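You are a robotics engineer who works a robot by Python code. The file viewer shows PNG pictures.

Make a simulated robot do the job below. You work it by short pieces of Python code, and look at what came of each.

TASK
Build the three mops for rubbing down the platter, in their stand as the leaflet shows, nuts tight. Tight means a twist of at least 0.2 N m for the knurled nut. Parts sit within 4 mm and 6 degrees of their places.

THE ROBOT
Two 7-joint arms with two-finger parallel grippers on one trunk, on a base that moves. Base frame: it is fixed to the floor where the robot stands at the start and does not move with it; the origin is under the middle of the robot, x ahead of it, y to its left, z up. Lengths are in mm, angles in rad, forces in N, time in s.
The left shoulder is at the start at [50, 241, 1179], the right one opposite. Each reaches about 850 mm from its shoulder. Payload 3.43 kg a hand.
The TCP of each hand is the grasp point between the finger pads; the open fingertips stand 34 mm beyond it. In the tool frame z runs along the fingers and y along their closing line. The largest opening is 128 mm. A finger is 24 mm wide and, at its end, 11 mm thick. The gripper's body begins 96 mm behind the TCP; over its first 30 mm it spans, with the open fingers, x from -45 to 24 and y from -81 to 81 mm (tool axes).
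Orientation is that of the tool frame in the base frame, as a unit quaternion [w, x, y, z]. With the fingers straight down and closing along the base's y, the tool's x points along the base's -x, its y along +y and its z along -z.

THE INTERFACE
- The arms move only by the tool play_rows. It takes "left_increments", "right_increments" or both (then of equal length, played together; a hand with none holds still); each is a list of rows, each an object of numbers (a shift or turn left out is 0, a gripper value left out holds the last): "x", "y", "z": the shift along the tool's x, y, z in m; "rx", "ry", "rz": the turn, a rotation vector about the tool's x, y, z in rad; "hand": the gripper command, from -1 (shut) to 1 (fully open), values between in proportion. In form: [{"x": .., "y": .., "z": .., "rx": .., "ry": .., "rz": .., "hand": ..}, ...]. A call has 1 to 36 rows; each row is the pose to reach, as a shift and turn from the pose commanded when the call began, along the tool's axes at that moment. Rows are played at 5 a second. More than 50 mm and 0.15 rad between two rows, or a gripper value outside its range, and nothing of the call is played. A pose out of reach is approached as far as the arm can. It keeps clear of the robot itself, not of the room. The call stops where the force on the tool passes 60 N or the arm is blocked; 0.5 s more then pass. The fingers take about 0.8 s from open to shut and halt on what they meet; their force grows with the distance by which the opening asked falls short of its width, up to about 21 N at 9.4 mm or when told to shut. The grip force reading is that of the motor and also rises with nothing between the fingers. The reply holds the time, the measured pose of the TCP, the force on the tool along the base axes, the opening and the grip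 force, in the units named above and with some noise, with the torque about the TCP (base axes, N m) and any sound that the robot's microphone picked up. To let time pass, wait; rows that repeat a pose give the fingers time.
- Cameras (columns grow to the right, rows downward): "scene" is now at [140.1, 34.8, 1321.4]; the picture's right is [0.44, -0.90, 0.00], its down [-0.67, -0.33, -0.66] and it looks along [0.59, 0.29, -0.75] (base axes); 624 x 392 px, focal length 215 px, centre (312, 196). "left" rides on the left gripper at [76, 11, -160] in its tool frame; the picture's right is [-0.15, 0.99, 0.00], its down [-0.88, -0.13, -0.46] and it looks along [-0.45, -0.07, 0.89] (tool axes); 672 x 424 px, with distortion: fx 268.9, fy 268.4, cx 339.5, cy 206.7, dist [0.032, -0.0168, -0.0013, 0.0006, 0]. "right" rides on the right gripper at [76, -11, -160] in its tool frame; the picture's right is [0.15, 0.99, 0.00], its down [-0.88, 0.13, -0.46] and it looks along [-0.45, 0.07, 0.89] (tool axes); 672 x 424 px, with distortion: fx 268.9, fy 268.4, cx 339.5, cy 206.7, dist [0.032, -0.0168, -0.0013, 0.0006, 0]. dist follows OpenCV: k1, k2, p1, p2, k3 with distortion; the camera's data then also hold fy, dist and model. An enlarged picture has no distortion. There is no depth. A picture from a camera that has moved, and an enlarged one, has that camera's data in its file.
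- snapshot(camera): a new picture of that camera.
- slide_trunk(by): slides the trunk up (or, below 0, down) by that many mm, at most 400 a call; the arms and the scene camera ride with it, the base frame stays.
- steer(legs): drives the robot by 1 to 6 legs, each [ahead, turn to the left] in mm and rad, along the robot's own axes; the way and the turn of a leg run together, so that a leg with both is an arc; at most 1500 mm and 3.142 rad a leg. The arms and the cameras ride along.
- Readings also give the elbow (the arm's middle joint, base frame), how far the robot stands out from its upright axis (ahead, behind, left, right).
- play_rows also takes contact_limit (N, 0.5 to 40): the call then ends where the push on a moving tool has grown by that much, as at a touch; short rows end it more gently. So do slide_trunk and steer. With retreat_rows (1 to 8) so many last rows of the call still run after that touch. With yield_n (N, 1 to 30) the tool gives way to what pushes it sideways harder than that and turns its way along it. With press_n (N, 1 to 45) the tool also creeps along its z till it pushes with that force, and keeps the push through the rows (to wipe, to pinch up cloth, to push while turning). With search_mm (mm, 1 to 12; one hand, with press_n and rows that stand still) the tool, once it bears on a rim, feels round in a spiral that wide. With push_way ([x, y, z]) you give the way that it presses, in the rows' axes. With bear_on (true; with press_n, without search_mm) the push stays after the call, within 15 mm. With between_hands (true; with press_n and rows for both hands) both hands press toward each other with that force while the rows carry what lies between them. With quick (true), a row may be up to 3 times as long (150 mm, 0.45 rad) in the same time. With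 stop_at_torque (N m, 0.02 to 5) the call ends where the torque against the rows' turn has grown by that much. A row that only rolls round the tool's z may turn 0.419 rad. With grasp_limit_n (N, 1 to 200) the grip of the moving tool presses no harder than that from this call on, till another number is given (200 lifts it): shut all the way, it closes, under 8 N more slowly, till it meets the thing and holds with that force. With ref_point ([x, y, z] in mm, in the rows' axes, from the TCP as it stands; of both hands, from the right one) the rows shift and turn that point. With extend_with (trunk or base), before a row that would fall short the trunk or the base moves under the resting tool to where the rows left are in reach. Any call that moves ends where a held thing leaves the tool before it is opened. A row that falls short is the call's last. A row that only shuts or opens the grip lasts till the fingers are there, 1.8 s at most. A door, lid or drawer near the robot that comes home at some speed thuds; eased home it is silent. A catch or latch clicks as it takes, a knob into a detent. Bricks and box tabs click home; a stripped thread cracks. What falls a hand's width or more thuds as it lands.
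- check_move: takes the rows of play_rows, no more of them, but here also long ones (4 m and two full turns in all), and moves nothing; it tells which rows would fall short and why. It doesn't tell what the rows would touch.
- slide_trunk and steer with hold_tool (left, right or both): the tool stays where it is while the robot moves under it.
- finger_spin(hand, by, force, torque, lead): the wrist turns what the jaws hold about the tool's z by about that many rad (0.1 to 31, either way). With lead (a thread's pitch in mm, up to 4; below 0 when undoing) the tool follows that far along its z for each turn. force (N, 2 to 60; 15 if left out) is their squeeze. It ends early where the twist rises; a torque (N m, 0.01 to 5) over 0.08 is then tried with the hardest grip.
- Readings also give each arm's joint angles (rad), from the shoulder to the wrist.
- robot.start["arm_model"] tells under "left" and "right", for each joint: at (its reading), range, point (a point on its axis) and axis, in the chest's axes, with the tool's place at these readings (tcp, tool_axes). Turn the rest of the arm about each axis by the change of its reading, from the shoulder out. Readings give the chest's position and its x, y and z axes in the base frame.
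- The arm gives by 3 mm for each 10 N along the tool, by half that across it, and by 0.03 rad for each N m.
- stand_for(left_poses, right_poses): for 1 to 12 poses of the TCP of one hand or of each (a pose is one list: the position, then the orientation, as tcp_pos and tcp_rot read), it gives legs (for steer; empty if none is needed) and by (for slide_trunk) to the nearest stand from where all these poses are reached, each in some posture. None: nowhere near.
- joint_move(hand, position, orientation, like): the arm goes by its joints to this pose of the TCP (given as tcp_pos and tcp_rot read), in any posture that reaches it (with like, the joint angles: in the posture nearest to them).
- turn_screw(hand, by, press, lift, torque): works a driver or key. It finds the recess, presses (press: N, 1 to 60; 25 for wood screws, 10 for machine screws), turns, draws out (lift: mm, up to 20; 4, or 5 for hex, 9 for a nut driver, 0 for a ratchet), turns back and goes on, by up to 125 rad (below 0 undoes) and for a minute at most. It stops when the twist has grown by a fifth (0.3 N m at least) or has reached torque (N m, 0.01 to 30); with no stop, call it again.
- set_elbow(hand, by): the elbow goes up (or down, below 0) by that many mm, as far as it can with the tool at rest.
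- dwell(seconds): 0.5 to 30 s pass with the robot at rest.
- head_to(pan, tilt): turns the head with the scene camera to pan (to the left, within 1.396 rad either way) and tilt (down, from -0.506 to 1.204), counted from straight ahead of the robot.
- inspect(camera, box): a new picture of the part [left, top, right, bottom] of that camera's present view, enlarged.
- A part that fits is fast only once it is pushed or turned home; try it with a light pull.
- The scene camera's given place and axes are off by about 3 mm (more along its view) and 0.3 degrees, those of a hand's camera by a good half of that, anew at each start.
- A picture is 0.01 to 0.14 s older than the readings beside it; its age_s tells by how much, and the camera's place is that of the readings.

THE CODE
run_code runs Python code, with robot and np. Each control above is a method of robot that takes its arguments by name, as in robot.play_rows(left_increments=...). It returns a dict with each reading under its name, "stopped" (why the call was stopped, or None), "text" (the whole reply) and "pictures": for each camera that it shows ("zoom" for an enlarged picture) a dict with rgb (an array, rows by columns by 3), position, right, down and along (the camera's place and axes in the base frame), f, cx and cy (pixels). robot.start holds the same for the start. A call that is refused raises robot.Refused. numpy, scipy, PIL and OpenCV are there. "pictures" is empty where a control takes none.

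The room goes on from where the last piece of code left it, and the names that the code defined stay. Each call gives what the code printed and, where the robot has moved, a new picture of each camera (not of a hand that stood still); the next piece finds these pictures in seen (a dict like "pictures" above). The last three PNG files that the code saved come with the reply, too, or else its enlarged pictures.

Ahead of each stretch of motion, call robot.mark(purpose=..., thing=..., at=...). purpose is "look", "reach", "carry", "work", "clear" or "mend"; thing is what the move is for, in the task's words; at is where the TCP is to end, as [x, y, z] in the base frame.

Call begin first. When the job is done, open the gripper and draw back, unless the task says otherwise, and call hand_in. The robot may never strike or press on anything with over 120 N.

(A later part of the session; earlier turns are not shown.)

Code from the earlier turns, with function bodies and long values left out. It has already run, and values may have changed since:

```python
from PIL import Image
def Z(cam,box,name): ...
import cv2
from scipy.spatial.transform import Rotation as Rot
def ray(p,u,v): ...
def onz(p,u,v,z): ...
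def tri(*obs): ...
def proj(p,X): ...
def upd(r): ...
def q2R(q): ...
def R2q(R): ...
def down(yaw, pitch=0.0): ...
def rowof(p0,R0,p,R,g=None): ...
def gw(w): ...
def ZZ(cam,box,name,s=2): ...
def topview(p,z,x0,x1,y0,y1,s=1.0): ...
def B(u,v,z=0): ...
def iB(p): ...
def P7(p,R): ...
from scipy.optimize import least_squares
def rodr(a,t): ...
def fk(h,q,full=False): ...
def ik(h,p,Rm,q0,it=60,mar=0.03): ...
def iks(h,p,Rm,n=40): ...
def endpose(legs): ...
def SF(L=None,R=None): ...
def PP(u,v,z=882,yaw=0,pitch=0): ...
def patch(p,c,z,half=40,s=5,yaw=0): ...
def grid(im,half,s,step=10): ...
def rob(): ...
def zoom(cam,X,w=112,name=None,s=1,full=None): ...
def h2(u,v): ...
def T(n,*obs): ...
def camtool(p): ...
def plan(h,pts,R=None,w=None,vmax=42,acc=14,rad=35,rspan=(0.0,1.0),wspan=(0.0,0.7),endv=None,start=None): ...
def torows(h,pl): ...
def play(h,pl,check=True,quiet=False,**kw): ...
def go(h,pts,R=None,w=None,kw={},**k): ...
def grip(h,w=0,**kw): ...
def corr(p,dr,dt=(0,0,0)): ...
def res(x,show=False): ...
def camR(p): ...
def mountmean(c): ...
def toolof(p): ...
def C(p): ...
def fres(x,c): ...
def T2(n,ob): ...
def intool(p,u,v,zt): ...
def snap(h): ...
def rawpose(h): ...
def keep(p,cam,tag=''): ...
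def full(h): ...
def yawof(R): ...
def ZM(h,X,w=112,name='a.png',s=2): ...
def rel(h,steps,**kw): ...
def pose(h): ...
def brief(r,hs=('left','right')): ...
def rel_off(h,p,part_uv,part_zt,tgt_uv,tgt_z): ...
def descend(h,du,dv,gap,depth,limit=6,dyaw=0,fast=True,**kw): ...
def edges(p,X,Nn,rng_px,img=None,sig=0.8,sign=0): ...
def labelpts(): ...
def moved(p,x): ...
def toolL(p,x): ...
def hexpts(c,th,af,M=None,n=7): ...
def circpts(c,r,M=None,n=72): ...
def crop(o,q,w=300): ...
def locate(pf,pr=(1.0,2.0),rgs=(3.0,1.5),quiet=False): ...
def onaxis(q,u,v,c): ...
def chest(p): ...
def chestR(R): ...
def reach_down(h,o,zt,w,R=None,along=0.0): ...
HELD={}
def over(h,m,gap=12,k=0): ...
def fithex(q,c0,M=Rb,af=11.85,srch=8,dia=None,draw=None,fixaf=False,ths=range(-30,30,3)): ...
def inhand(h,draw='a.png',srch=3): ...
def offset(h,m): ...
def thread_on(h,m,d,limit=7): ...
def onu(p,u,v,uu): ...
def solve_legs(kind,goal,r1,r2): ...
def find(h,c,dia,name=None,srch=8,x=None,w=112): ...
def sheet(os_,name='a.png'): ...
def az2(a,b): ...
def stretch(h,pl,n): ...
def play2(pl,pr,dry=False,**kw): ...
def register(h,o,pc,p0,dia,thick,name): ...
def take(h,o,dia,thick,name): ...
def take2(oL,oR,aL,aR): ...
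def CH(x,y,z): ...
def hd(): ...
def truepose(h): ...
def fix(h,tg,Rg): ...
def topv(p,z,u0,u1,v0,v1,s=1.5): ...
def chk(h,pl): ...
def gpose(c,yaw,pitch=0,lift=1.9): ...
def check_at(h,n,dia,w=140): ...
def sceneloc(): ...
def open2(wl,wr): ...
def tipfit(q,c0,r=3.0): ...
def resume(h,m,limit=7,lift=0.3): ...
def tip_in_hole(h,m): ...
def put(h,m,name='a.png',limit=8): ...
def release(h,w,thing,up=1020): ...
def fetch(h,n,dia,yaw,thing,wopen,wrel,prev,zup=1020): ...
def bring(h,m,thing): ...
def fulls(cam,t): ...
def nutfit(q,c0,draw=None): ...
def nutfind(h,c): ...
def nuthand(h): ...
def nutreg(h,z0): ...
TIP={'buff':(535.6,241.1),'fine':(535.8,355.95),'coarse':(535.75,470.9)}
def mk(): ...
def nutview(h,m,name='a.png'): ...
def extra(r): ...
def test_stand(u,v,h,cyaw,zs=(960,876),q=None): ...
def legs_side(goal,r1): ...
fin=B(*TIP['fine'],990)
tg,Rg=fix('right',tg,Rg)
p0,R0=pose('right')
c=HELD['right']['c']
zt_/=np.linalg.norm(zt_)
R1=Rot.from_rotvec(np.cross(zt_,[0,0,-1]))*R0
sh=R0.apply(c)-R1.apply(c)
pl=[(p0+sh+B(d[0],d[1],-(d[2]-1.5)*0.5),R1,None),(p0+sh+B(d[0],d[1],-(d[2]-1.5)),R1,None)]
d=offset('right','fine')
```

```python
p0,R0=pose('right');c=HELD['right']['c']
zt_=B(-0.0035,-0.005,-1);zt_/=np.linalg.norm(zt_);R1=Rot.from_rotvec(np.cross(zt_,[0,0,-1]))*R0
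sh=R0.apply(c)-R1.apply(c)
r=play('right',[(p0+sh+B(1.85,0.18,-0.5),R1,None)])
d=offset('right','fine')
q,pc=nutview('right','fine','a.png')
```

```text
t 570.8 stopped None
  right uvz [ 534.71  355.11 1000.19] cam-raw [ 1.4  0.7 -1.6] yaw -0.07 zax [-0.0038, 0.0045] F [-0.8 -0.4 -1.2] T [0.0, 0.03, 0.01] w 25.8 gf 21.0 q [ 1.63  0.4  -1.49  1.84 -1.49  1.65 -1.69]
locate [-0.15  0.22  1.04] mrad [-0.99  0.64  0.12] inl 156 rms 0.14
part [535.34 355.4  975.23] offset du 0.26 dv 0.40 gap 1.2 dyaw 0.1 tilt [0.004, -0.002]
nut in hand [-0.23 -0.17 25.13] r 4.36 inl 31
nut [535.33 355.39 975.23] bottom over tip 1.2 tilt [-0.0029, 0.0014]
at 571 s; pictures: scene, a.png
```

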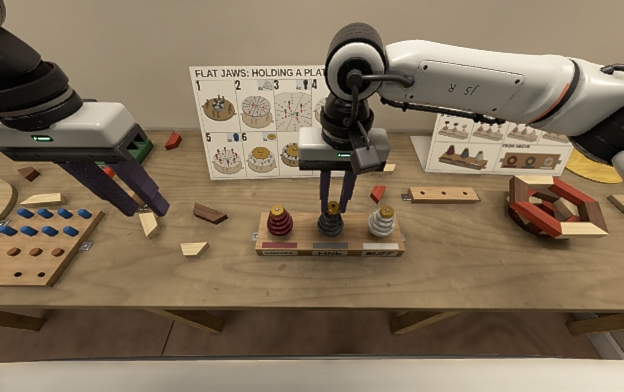

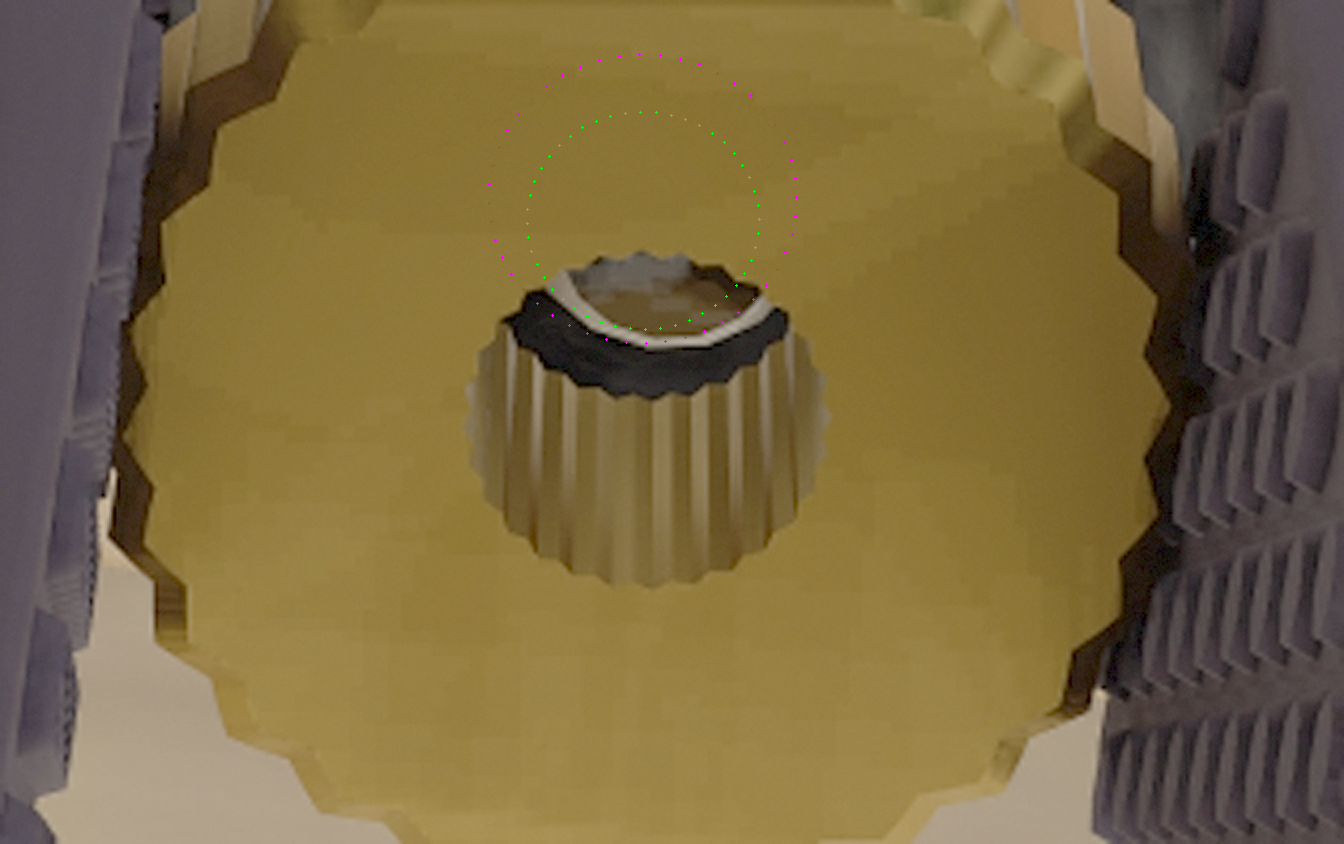

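```python
r=rel('right',[(0.2,0.5,-0.6)]+[(0.2,0.5,-x) for x in (2,3.5,5,6.5,8,9,10,11,12)],contact_limit=4)
d=offset('right','fine')
q,pc=nutview('right','fine','a.png')
z=ZM('scene',B(*TIP['fine'],958),70,'b.png')
```

```text
t 573.5 stopped stopped in row 10 (right hand): the force on the tool changed by as much as was asked; the commanded pose now lies on the row's line, as far along as the tool got
  right uvz [536.12 356.41 990.67] cam-raw [ 1.2  0.7 -1.1] yaw -0.06 zax [-0.0042, 0.0038] F [-0.5 -0.2  0.1] T [0.0, -0.01, 0.02] w 25.8 gf 20.4 q [ 1.62  0.4  -1.5   1.83 -1.5   1.64 -1.69]
>> ["stopped in row 10 (right hand): the force on the tool changed by as much as was asked; the commanded pose now lies on the row's line, as far along as the tool got"]
locate [-0.4  -0.25  0.58] mrad [-1.91  1.36  0.52] inl 156 rms 0.15
part [536.23 356.11 965.46] offset du -0.63 dv -0.31 gap -8.5 dyaw 0.1 tilt [0.005, -0.001]
nut in hand [-0.24 -0.15 25.13] r 4.37 inl 36
nut [536.24 356.12 965.46] bottom over tip -8.5 tilt [-0.0043, 0.001]
at 573 s; pictures: scene, right, a.png, b.png
```

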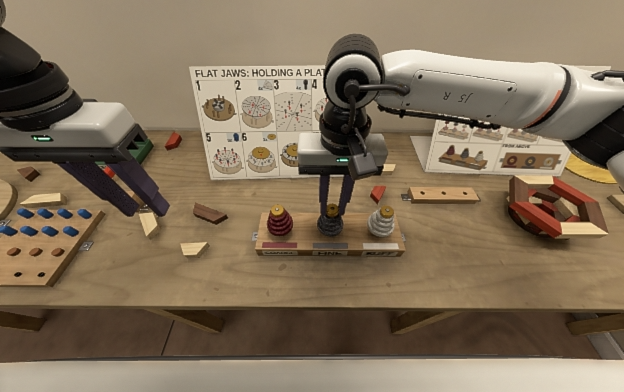

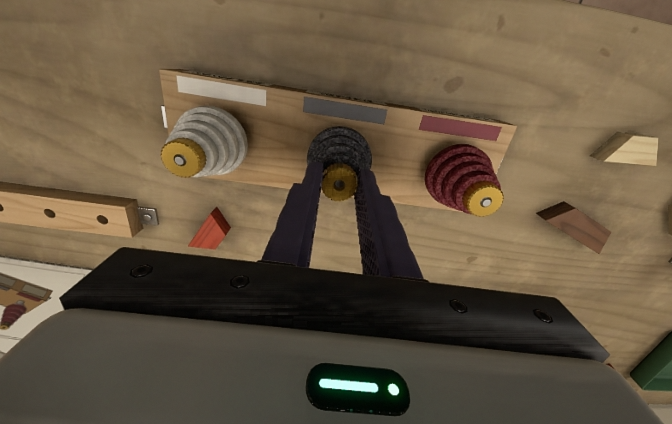

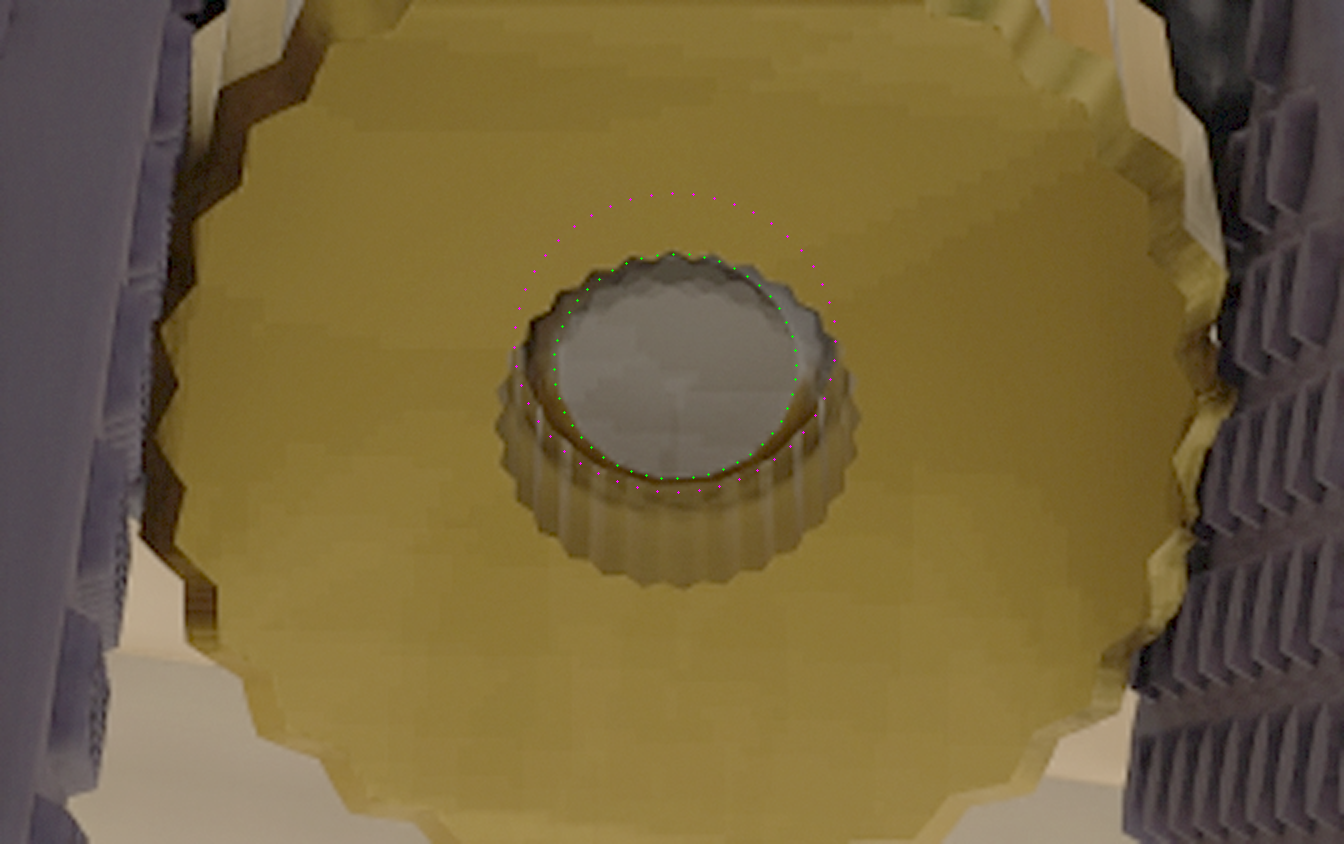

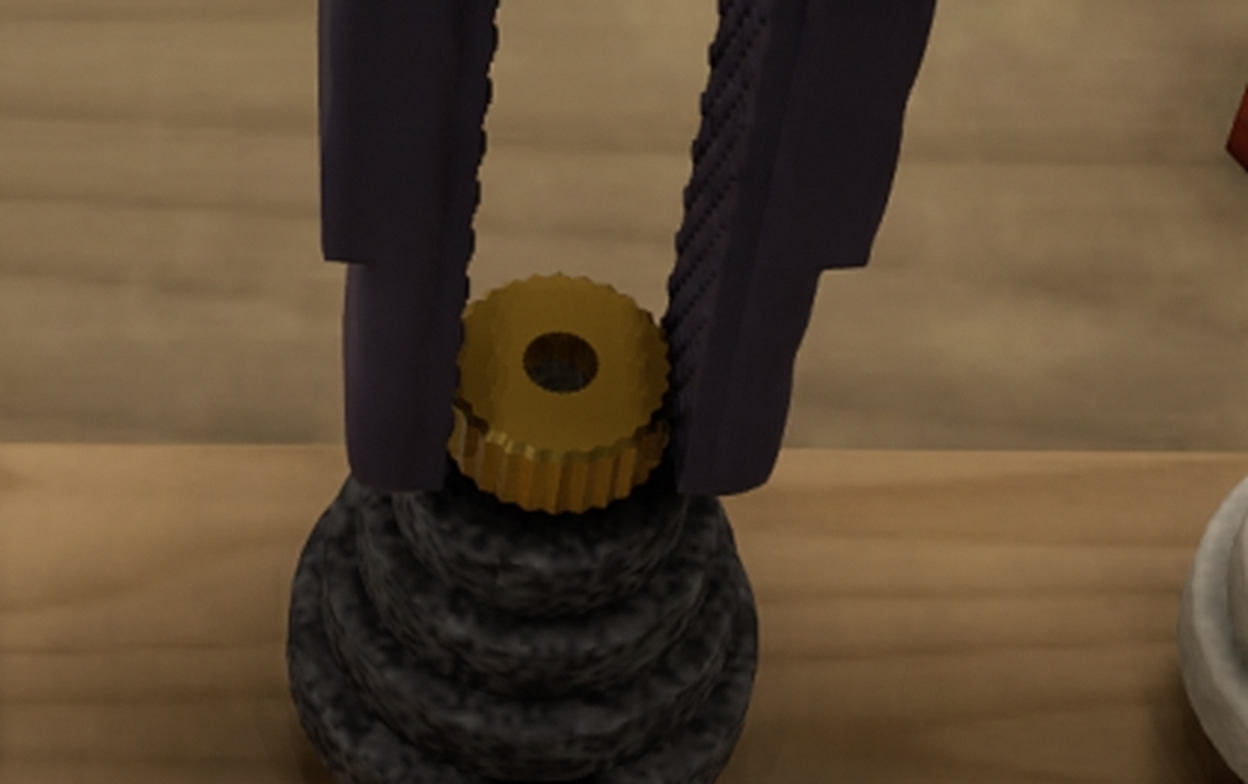

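```python
p=pose('right')[0]
robot.mark(purpose='work',thing='knurled nut of the fine mop',at=[float(p[0]),float(p[1]),float(p[2]-5.2)])
r=upd(robot.finger_spin(hand='right',by=31,force=15,torque=0.3,lead=1.25));brief(r,('right',));print(extra(r))
z=ZM('right',B(*TIP['fine'],960),90,'a.png')
z=ZM('scene',B(*TIP['fine'],955),70,'b.png')
```

```text
t 633.4 stopped None
  right uvz [534.57 355.66 987.64] cam-raw [ 1.1 -0.3 -1.3] yaw 109.98 zax [0.0139, 0.0066] F [-0.7 -0.8 -0.7] T [0.01, 0.02, 0.01] w 41.1 gf 0.0 q [ 1.49  0.39 -1.37  1.85 -1.61  1.74  2.69]
['fingers rolled: 20.071', 'strokes: 7']
at 633 s; pictures: scene, right, a.png, b.png
```

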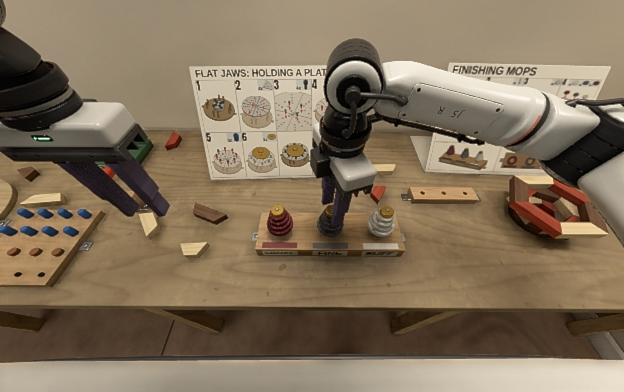

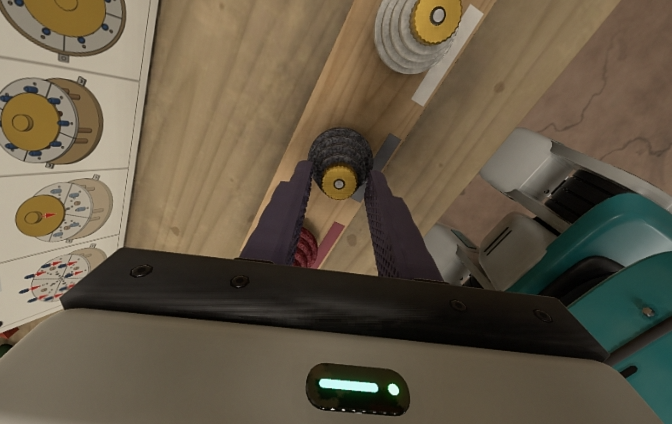

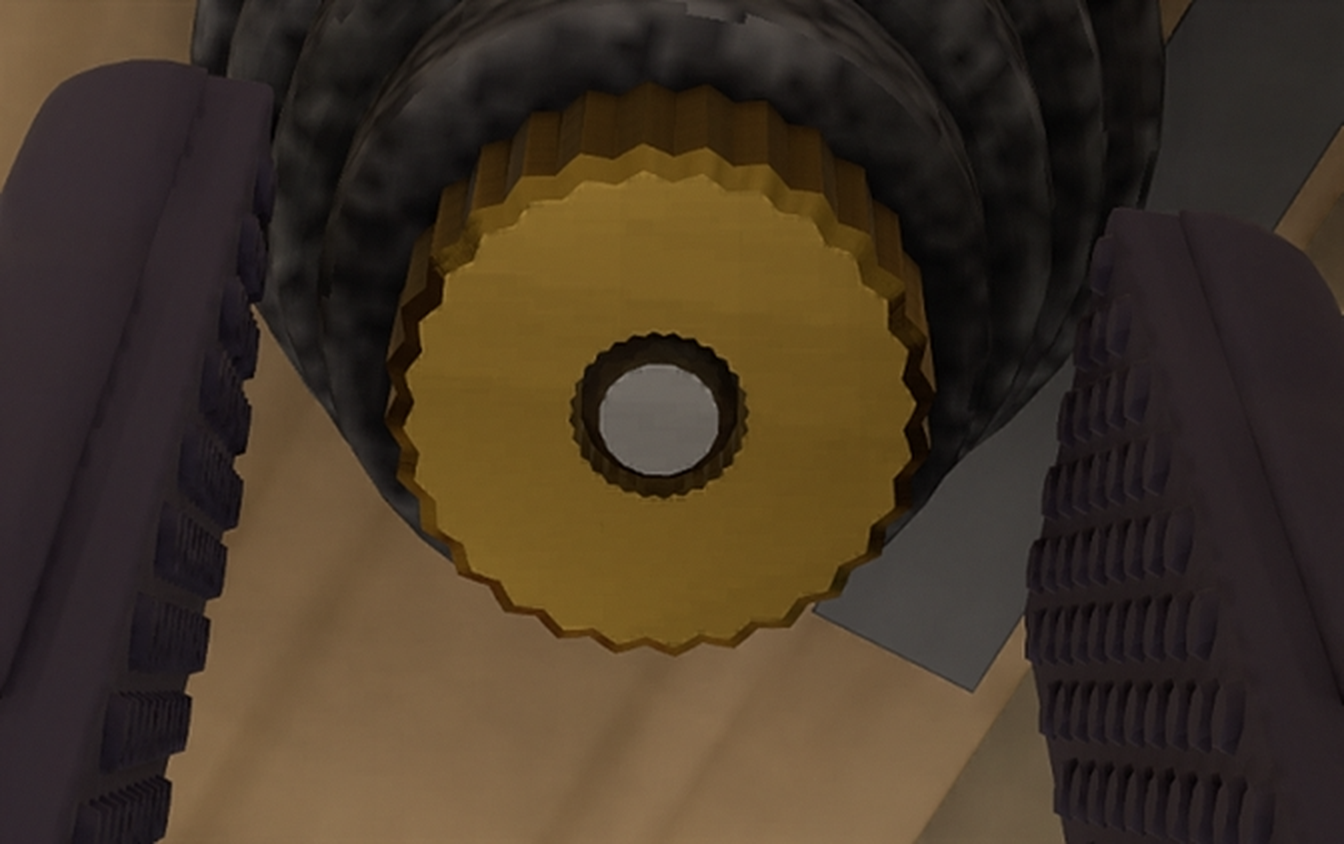

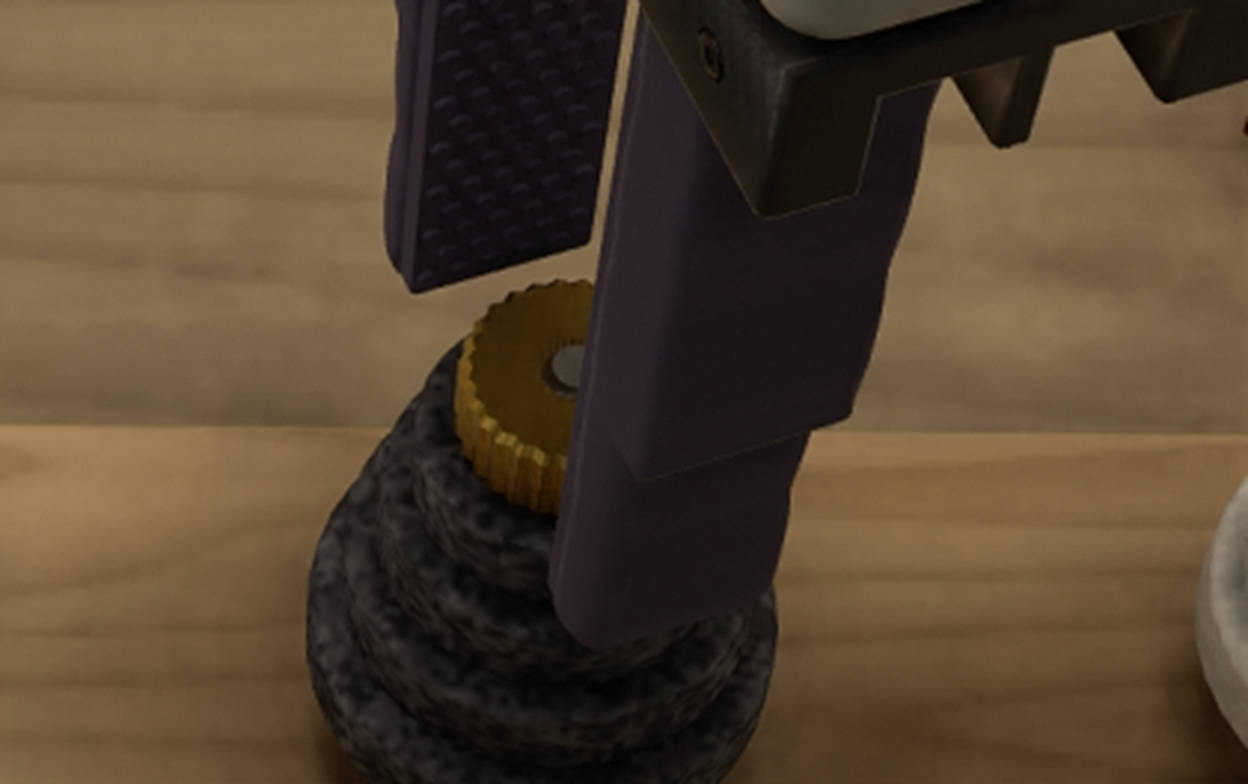

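```python
r=upd(robot.finger_spin(hand='right',by=19,force=15,torque=0.3,lead=1.25));brief(r,('right',));print(extra(r))
z=ZM('right',B(*TIP['fine'],960),90,'a.png')
z=ZM('scene',B(*TIP['fine'],955),70,'b.png')
```

```text
t 667.5 stopped it turns too hard, or the strokes slip, at about 0.22 N m
  right uvz [535.42 356.16 986.37] cam-raw [-0.4 -2.6  0.9] yaw -168.48 zax [0.023, 0.0079] F [-0.1  0.  -0.2] T [0.05, -0.02, -0.01] w 41.1 gf 0.1 q [ 1.48  0.39 -1.36  1.86 -1.62  1.75  1.26]
['fingers rolled: 4.538', 'strokes: 4', 'stopped: it turns too hard, or the strokes slip, at about 0.22 N m']
at 668 s; pictures: scene, right, a.png, b.png
```

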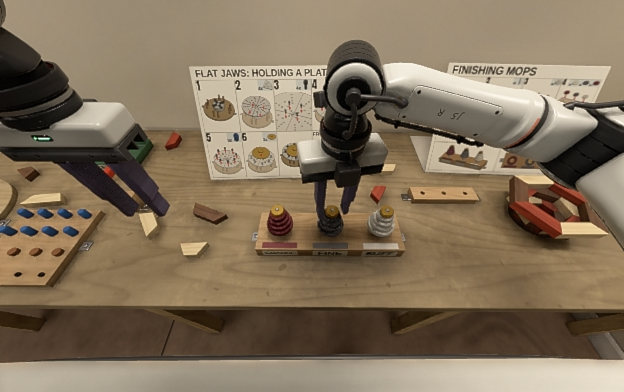

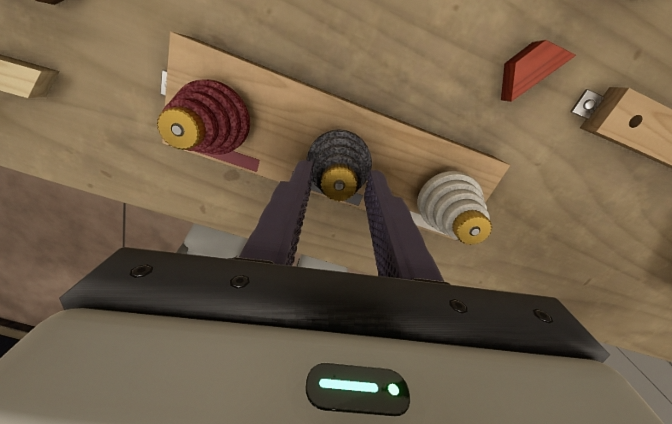

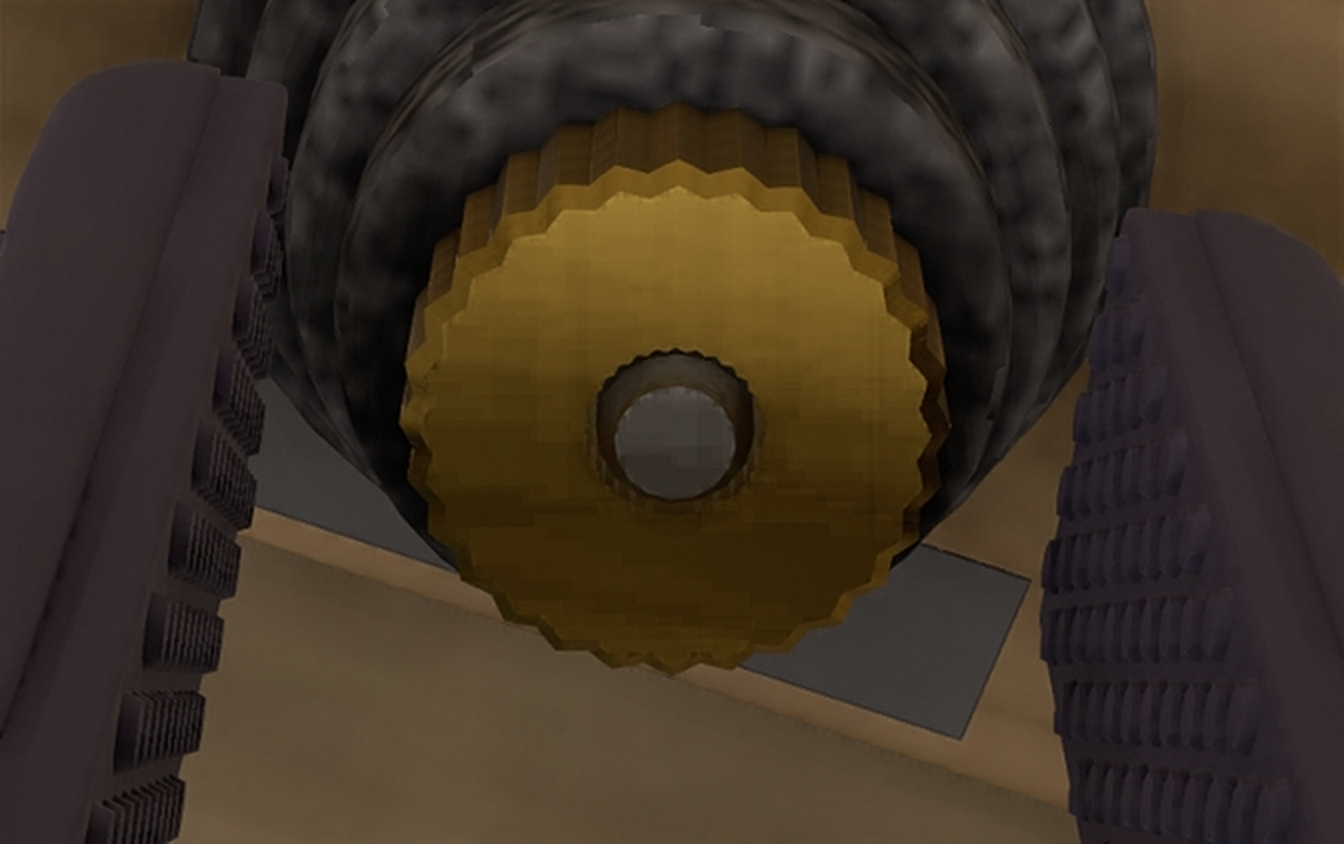

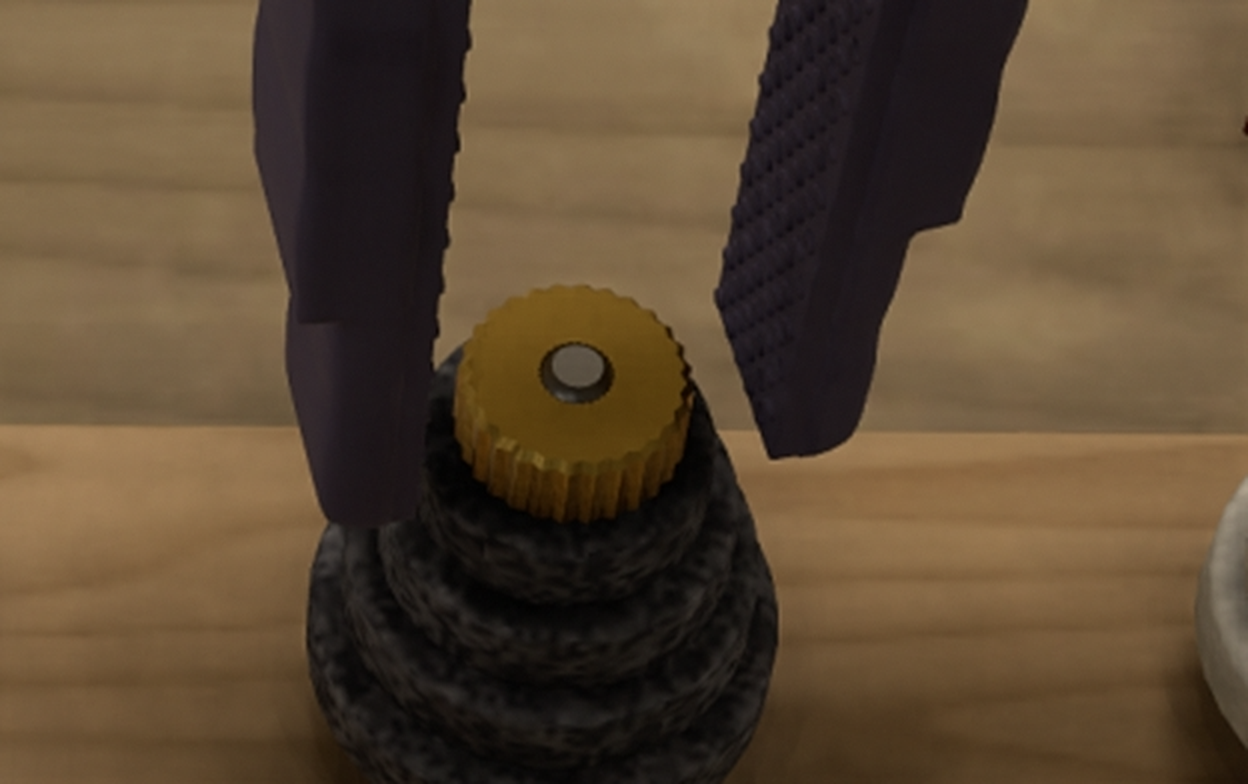

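```python
s_=robot.snapshot(camera='right');print([k for k in s_.keys()]);print(s_['text'][:600])
pf=full('right');x=locate(pf,(1.5,4));tp,tR=toolL(pf,x);print('true tcp',iB(tp),'zax',iB(tR.as_matrix()[:,2]*1000))
for m in ('fine','buff','coarse'):
    z=ZM('right',B(*TIP[m],961),70,None);q=moved(C(z),x)
    c_,r_,n_=tipfit(q,B(*TIP[m],962),3.0);print(m,'tip',iB(c_),r_,n_,'in tool',tR.inv().apply(c_-tp))
    c2,r2,n2=tipfit(q,B(*iB(c_)[:2],961),4.3);print('   bore',iB(c2),r2,n2)
z=ZM('scene',B(*TIP['coarse'],955),50,'a.png')
z=ZM('scene',B(*TIP['fine'],955),50,'b.png')
z=ZM('scene',B(*TIP['buff'],955),50,'c.png')
```

```text
['stopped', 'text', 'taken', 'pictures']
taken
locate [ 0.29  0.62 -0.42] mrad [ 0.57 -1.19  3.06] inl 78 rms 0.20
true tcp [535.76 355.36 986.32] zax [  25.11    8.76 -999.65]
fine tip [536.13 355.57 962.  ] 2.953076095235573 37 in tool [-0.23 -0.05 24.32]
   bore [536.72 355.78 961.  ] 3.9699224434320945 28
buff tip [536.22 240.9  962.  ] 2.958955380078851 37 in tool [-23.23 112.29  23.32]
   bore [536.42 241.29 961.  ] 4.332416756955841 31
coarse tip [536.05 469.95 962.  ] 2.944730092562889 37 in tool [  22.71 -112.1    25.32]
   bore [536.22 469.72 961.  ] 4.339358870025925 37
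at 668 s; pictures: a.png, b.png, c.png
```

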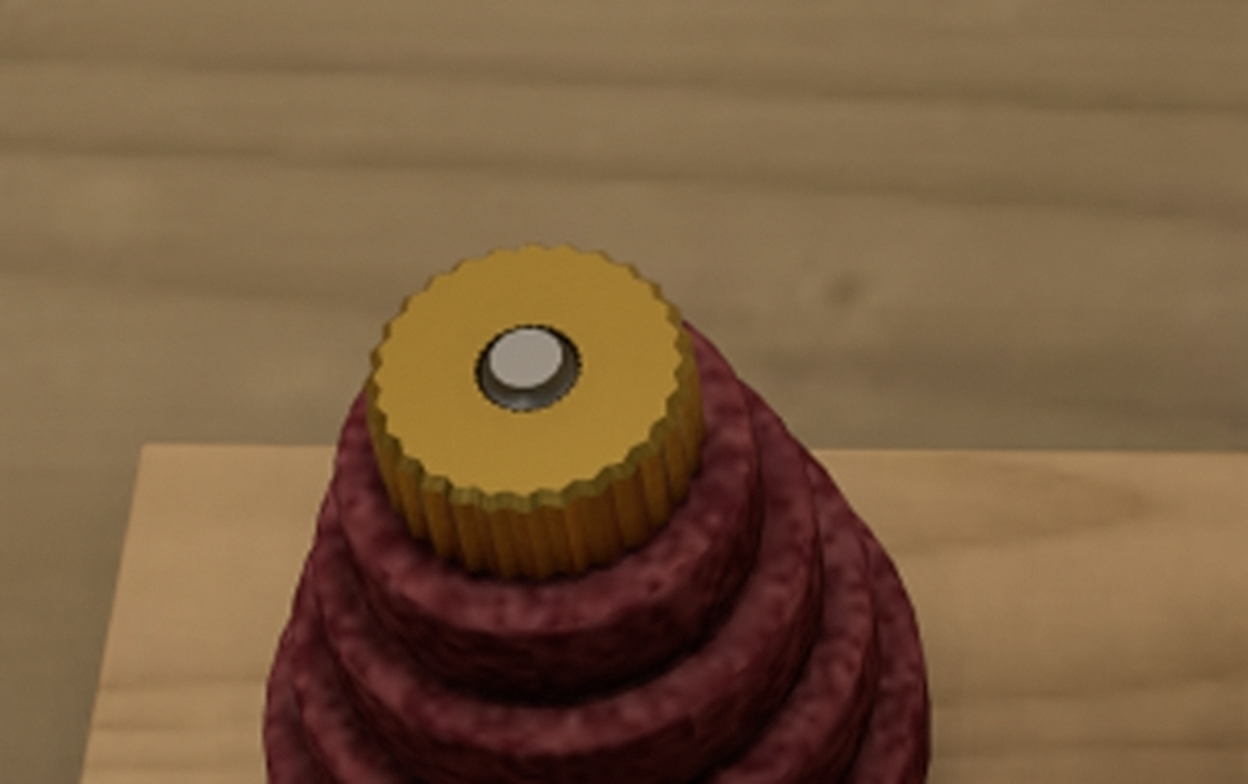

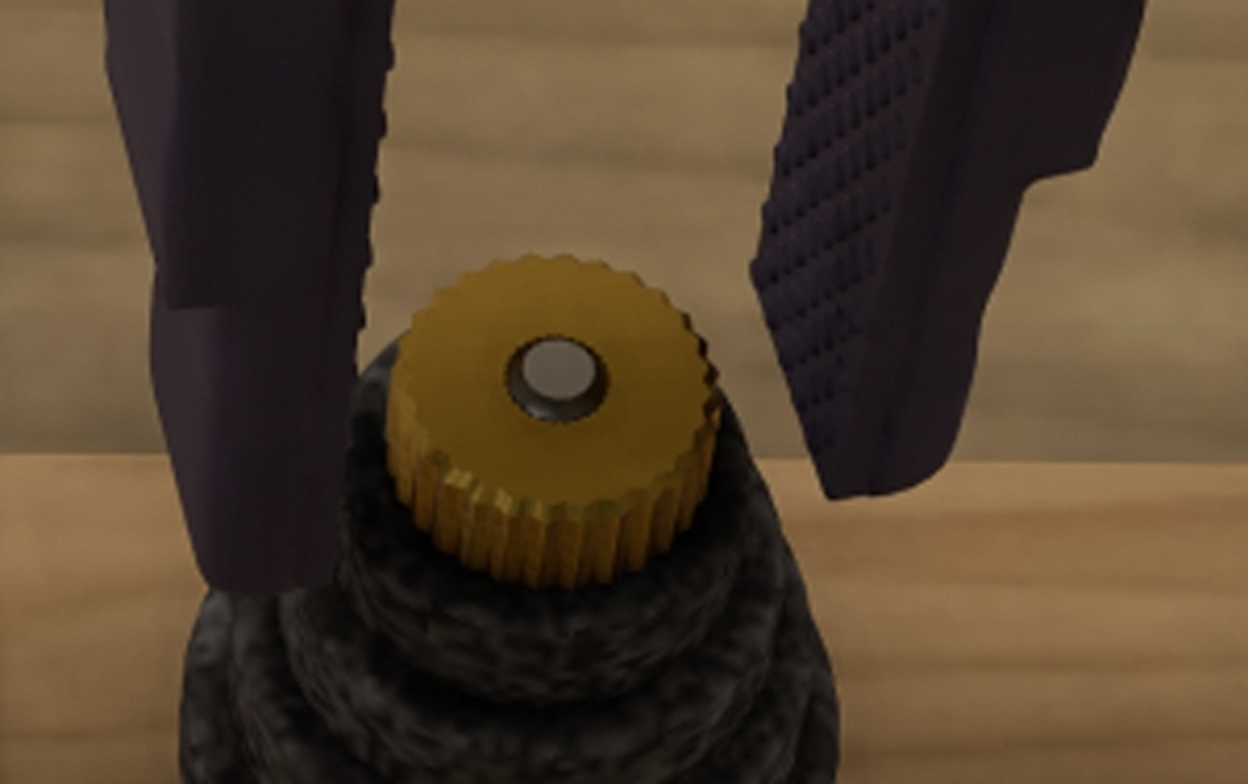

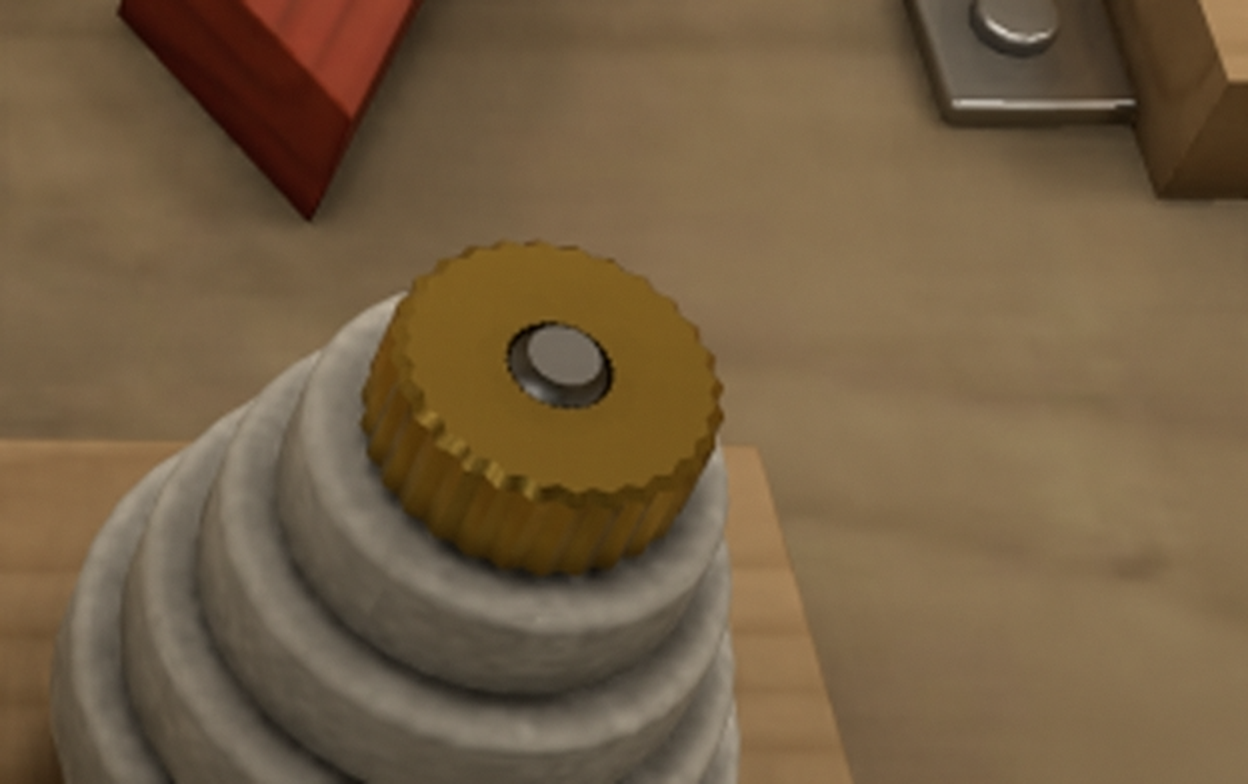

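```python
p0,R0=pose('right');zt_=tR.as_matrix()[:,2];R1=Rot.from_rotvec(np.cross(zt_,[0,0,-1])*0.9)*R0
p1=p0+B(0.37,0.21,-1.0)
robot.mark(purpose='work',thing='knurled nut of the fine mop',at=[float(x) for x in p1])
r=play('right',[(p1,R1,None),(p1,R1,0)])
if r['right_grip_force']<18: r=grip('right')
zA=ZM('right',B(*TIP['fine'],960),90,'a.png')
r=upd(robot.play_rows(right_increments=[dict(rz=0.04*k) for k in range(1,16)],stop_at_torque=0.3));brief(r,('right',));print(extra(r))
zB=ZM('right',B(*TIP['fine'],960),90,'b.png')
```

```text
t 668.4 stopped None
  right uvz [535.46 355.93 985.24] cam-raw [ 0.5 -1.2 -0.5] yaw -168.51 zax [-0.0032, 0.0004] F [ 0.9 -0.4 -0.8] T [-0.01, 0.01, 0.0] w 26.1 gf 21.2 q [ 1.48  0.38 -1.36  1.83 -1.61  1.76  1.25]
t 673.3 stopped None
  right uvz [535.91 356.39 985.25] cam-raw [ 0.6  0.1 -0.3] yaw 157.55 zax [-0.0035, 0.0017] F [ 0.4 -1.5  0.1] T [-0.04, -0.08, 0.18] w 25.2 gf 21.0 q [ 1.55  0.39 -1.43  1.83 -1.55  1.7   1.84]
["right joints allow a turn about the tool's z of: [1.047, -4.712]"]
at 673 s; pictures: scene, right, a.png, b.png
```

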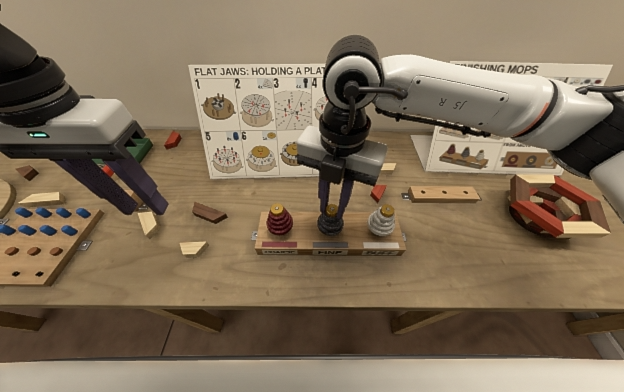

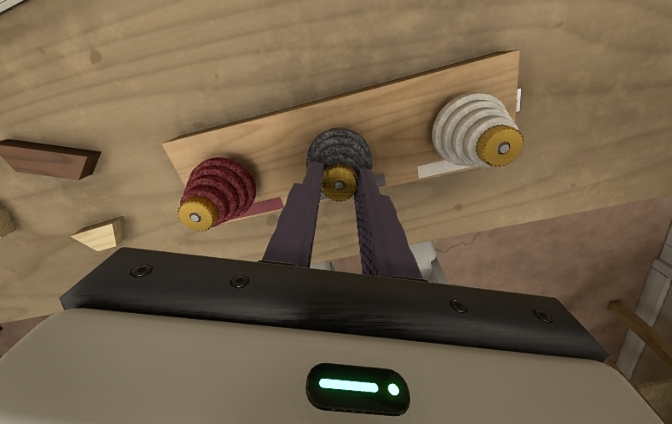

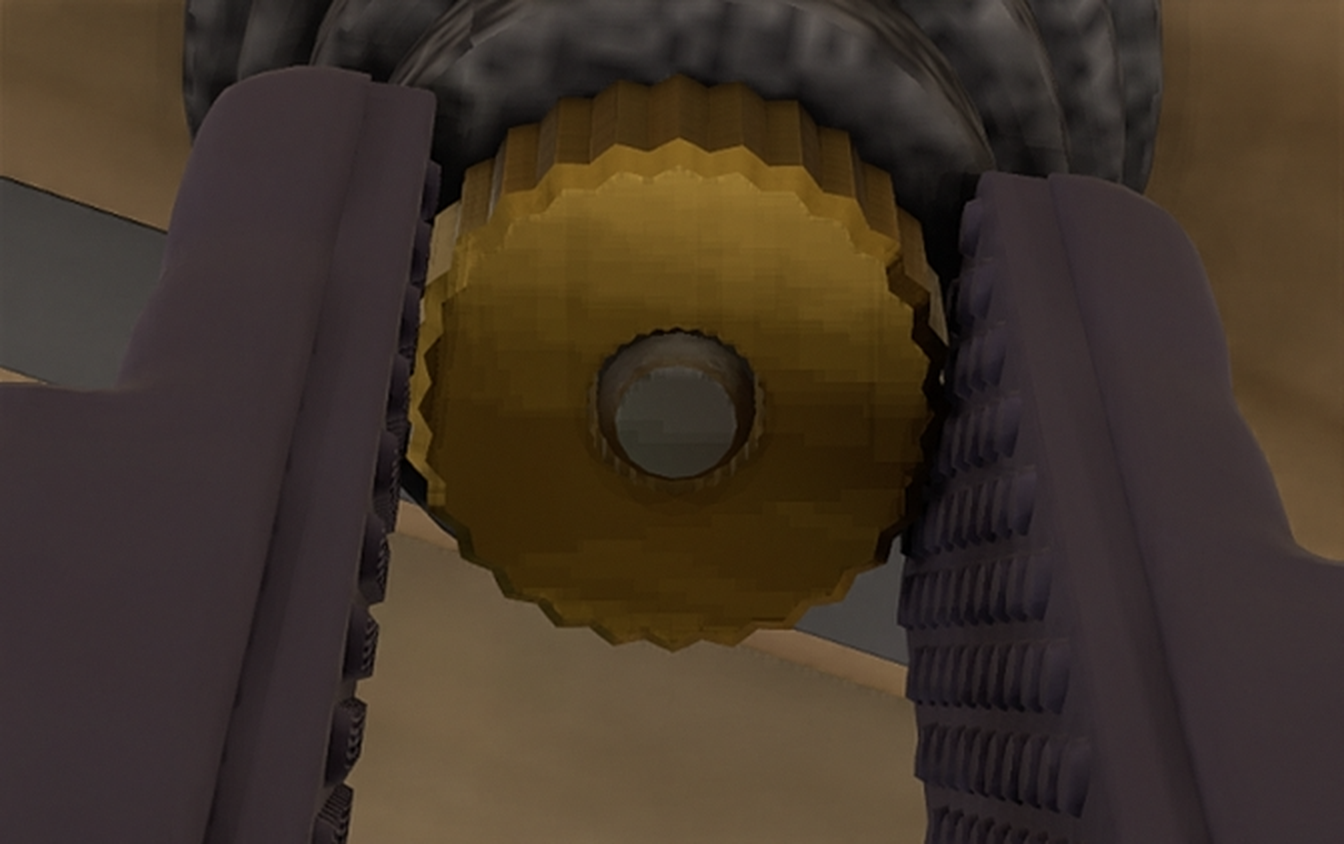

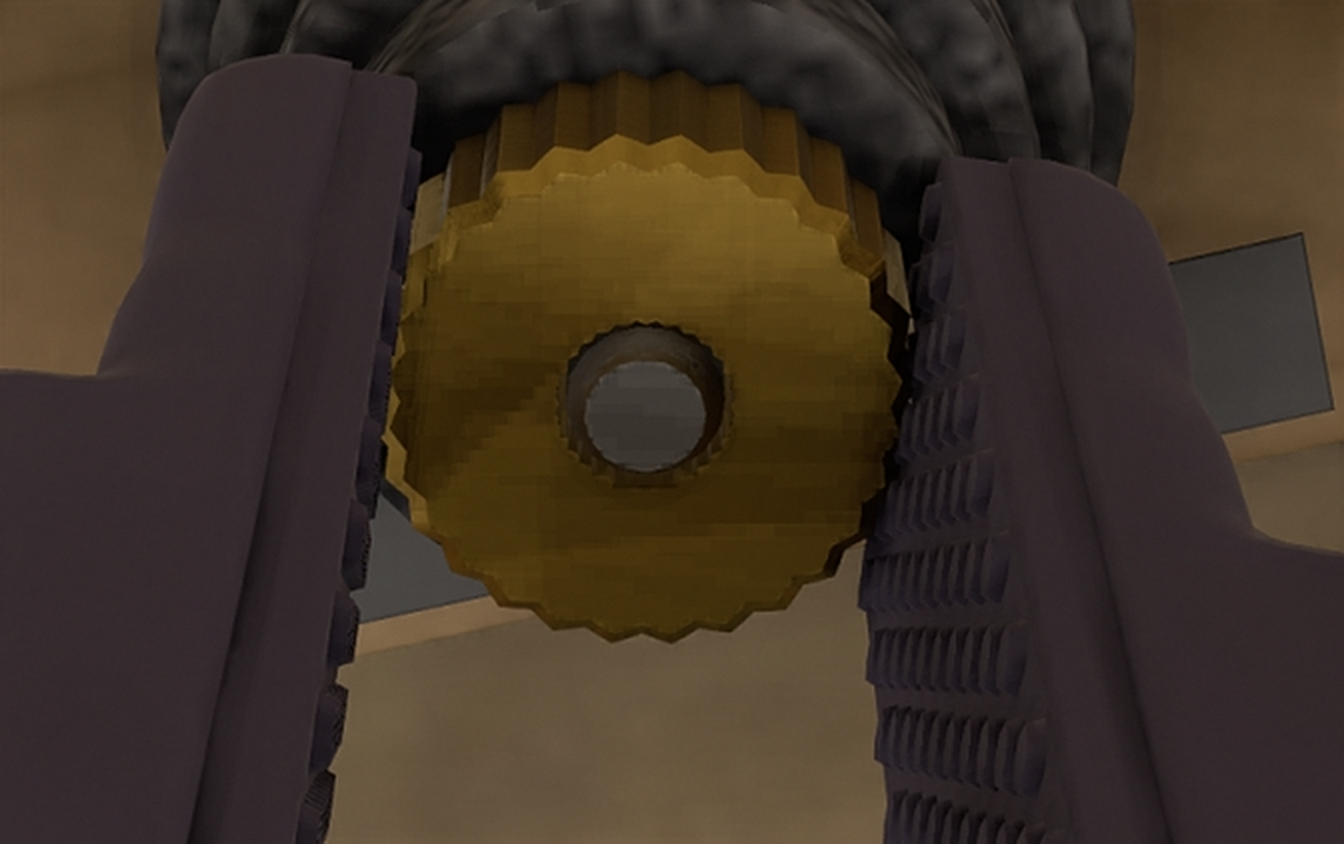

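```python
def knurl(z,h='right',cz=25.0,N=28,pf=None):
    """angle of the knurl in the tool frame (deg, mod 360/N), from the hand camera"""
    q=C(z);tp,tR=toolof(z);c0=tp+tR.apply([-0.2,-0.1,cz-1.2]);c,r,n=tipfit(q,c0,3.0);ct=tR.inv().apply(c-tp)
    im=np.log(z['rgb'].astype(np.float32)+8);out=[]
    a=np.radians(np.arange(-50,50.01,0.25));best=0
    for side,rs,zz in((0,(12.9,),(3.0,4.5,6.0,7.5,9.0)),):
        for r_ in rs:
            for dz in zz:
                X=tp+tR.apply(np.c_[ct[0]+r_*np.cos(a),ct[1]+r_*np.sin(a),0*a+ct[2]+1.3+dz])
                uv=proj(q,X).astype(np.float32)
                s=cv2.remap(im,uv[None,:,0],uv[None,:,1],cv2.INTER_LINEAR)[0].sum(1);s=np.abs(np.gradient(cv2.GaussianBlur(s[None],(0,0),2)[0]))
                best=best+((s-s.mean())*np.hanning(len(a))*np.exp(2j*N*a)).sum()
    # outline on the far side
    a2=np.radians(np.arange(140,220.01,0.25));acc=0
    for r_ in(12.0,12.3,12.6,12.9):
        X=tp+tR.apply(np.c_[ct[0]+r_*np.cos(a2),ct[1]+r_*np.sin(a2),0*a2+ct[2]+1.3+0.6])
        uv=proj(q,X).astype(np.float32);s=cv2.remap(im,uv[None,:,0],uv[None,:,1],cv2.INTER_LINEAR)[0];s=s[:,0]-s[:,2]
        acc=acc+((s-s.mean())*np.hanning(len(a2))*np.exp(1j*N*a2)).sum()
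    return np.degrees(np.angle(acc))/N,np.degrees(np.angle(best))/(2*N),abs(acc),ct
for zz_ in (zA,zB):print(knurl(zz_))
rec=[]
for k in range(7):
    r=upd(robot.play_rows(right_increments=[dict(rz=0.04),dict(rz=0.08)]))
    z=ZM('right',B(*TIP['fine'],960),90,'a.png');kn=knurl(z)
    rec.append(z);print(r['time_s'],'yaw %.1f'%(yawof(pose('right')[1])-13),'T',r['right_wrist_torque'],'F',r['right_ft_force'],'w',r['right_gripper_width'],'knurl %.2f %.2f'%kn[:2],kn[3].round(2),extra(r))
    if r['right_wrist_torque'][2]>0.3: break
```

```text
(np.float64(5.170595841441299), np.float64(2.446040526561712), np.float64(21.56886961935241), array([ 0.3 , -0.14, 23.8 ]))
(np.float64(-1.0202604224036789), np.float64(2.8451296503067494), np.float64(16.8472842498936), array([-0.15, -0.13, 23.8 ]))
674.0 yaw 152.9 T [0.04, 0.08, 0.26] F [-1.0, 0.1, -0.3] w 25.2 knurl -1.58 1.65 [-0.18 -0.11 23.8 ] ["right joints allow a turn about the tool's z of: [1.047, -4.887]"]
674.7 yaw 148.5 T [0.02, -0.05, 0.25] F [-0.3, -0.6, 0.9] w 25.2 knurl -1.74 1.17 [-0.17 -0.13 23.8 ] ["right joints allow a turn about the tool's z of: [0.873, -4.887]"]
675.3 yaw 143.9 T [0.04, -0.09, 0.26] F [0.3, 0.2, 0.2] w 25.2 knurl -2.00 0.72 [-0.2  -0.12 23.8 ] ["right joints allow a turn about the tool's z of: [0.873, -5.061]"]
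676.1 yaw 139.2 T [-0.03, -0.02, 0.22] F [-0.1, 0.3, 0.3] w 25.7 knurl -3.94 -1.50 [-0.21 -0.11 23.8 ] ["right joints allow a turn about the tool's z of: [0.698, -5.061]"]
676.8 yaw 134.6 T [-0.05, -0.02, 0.22] F [1.0, 0.2, -0.2] w 25.7 knurl 4.88 1.22 [-0.16 -0.12 23.8 ] ["right joints allow a turn about the tool's z of: [0.698, -5.236]"]
677.4 yaw 130.1 T [0.02, 0.04, 0.17] F [-0.9, -0.1, -0.7] w 26.0 knurl 1.06 2.86 [-0.19 -0.09 23.8 ] ["right joints allow a turn about the tool's z of: [0.698, -5.236]"]
678.0 yaw 125.4 T [-0.05, -0.05, 0.14] F [0.6, -0.5, 0.2] w 26.1 knurl -2.88 -2.71 [-0.18 -0.11 23.8 ] ["right joints allow a turn about the tool's z of: [0.524, -5.411]"]
at 678 s; pictures: scene, right, a.png
```

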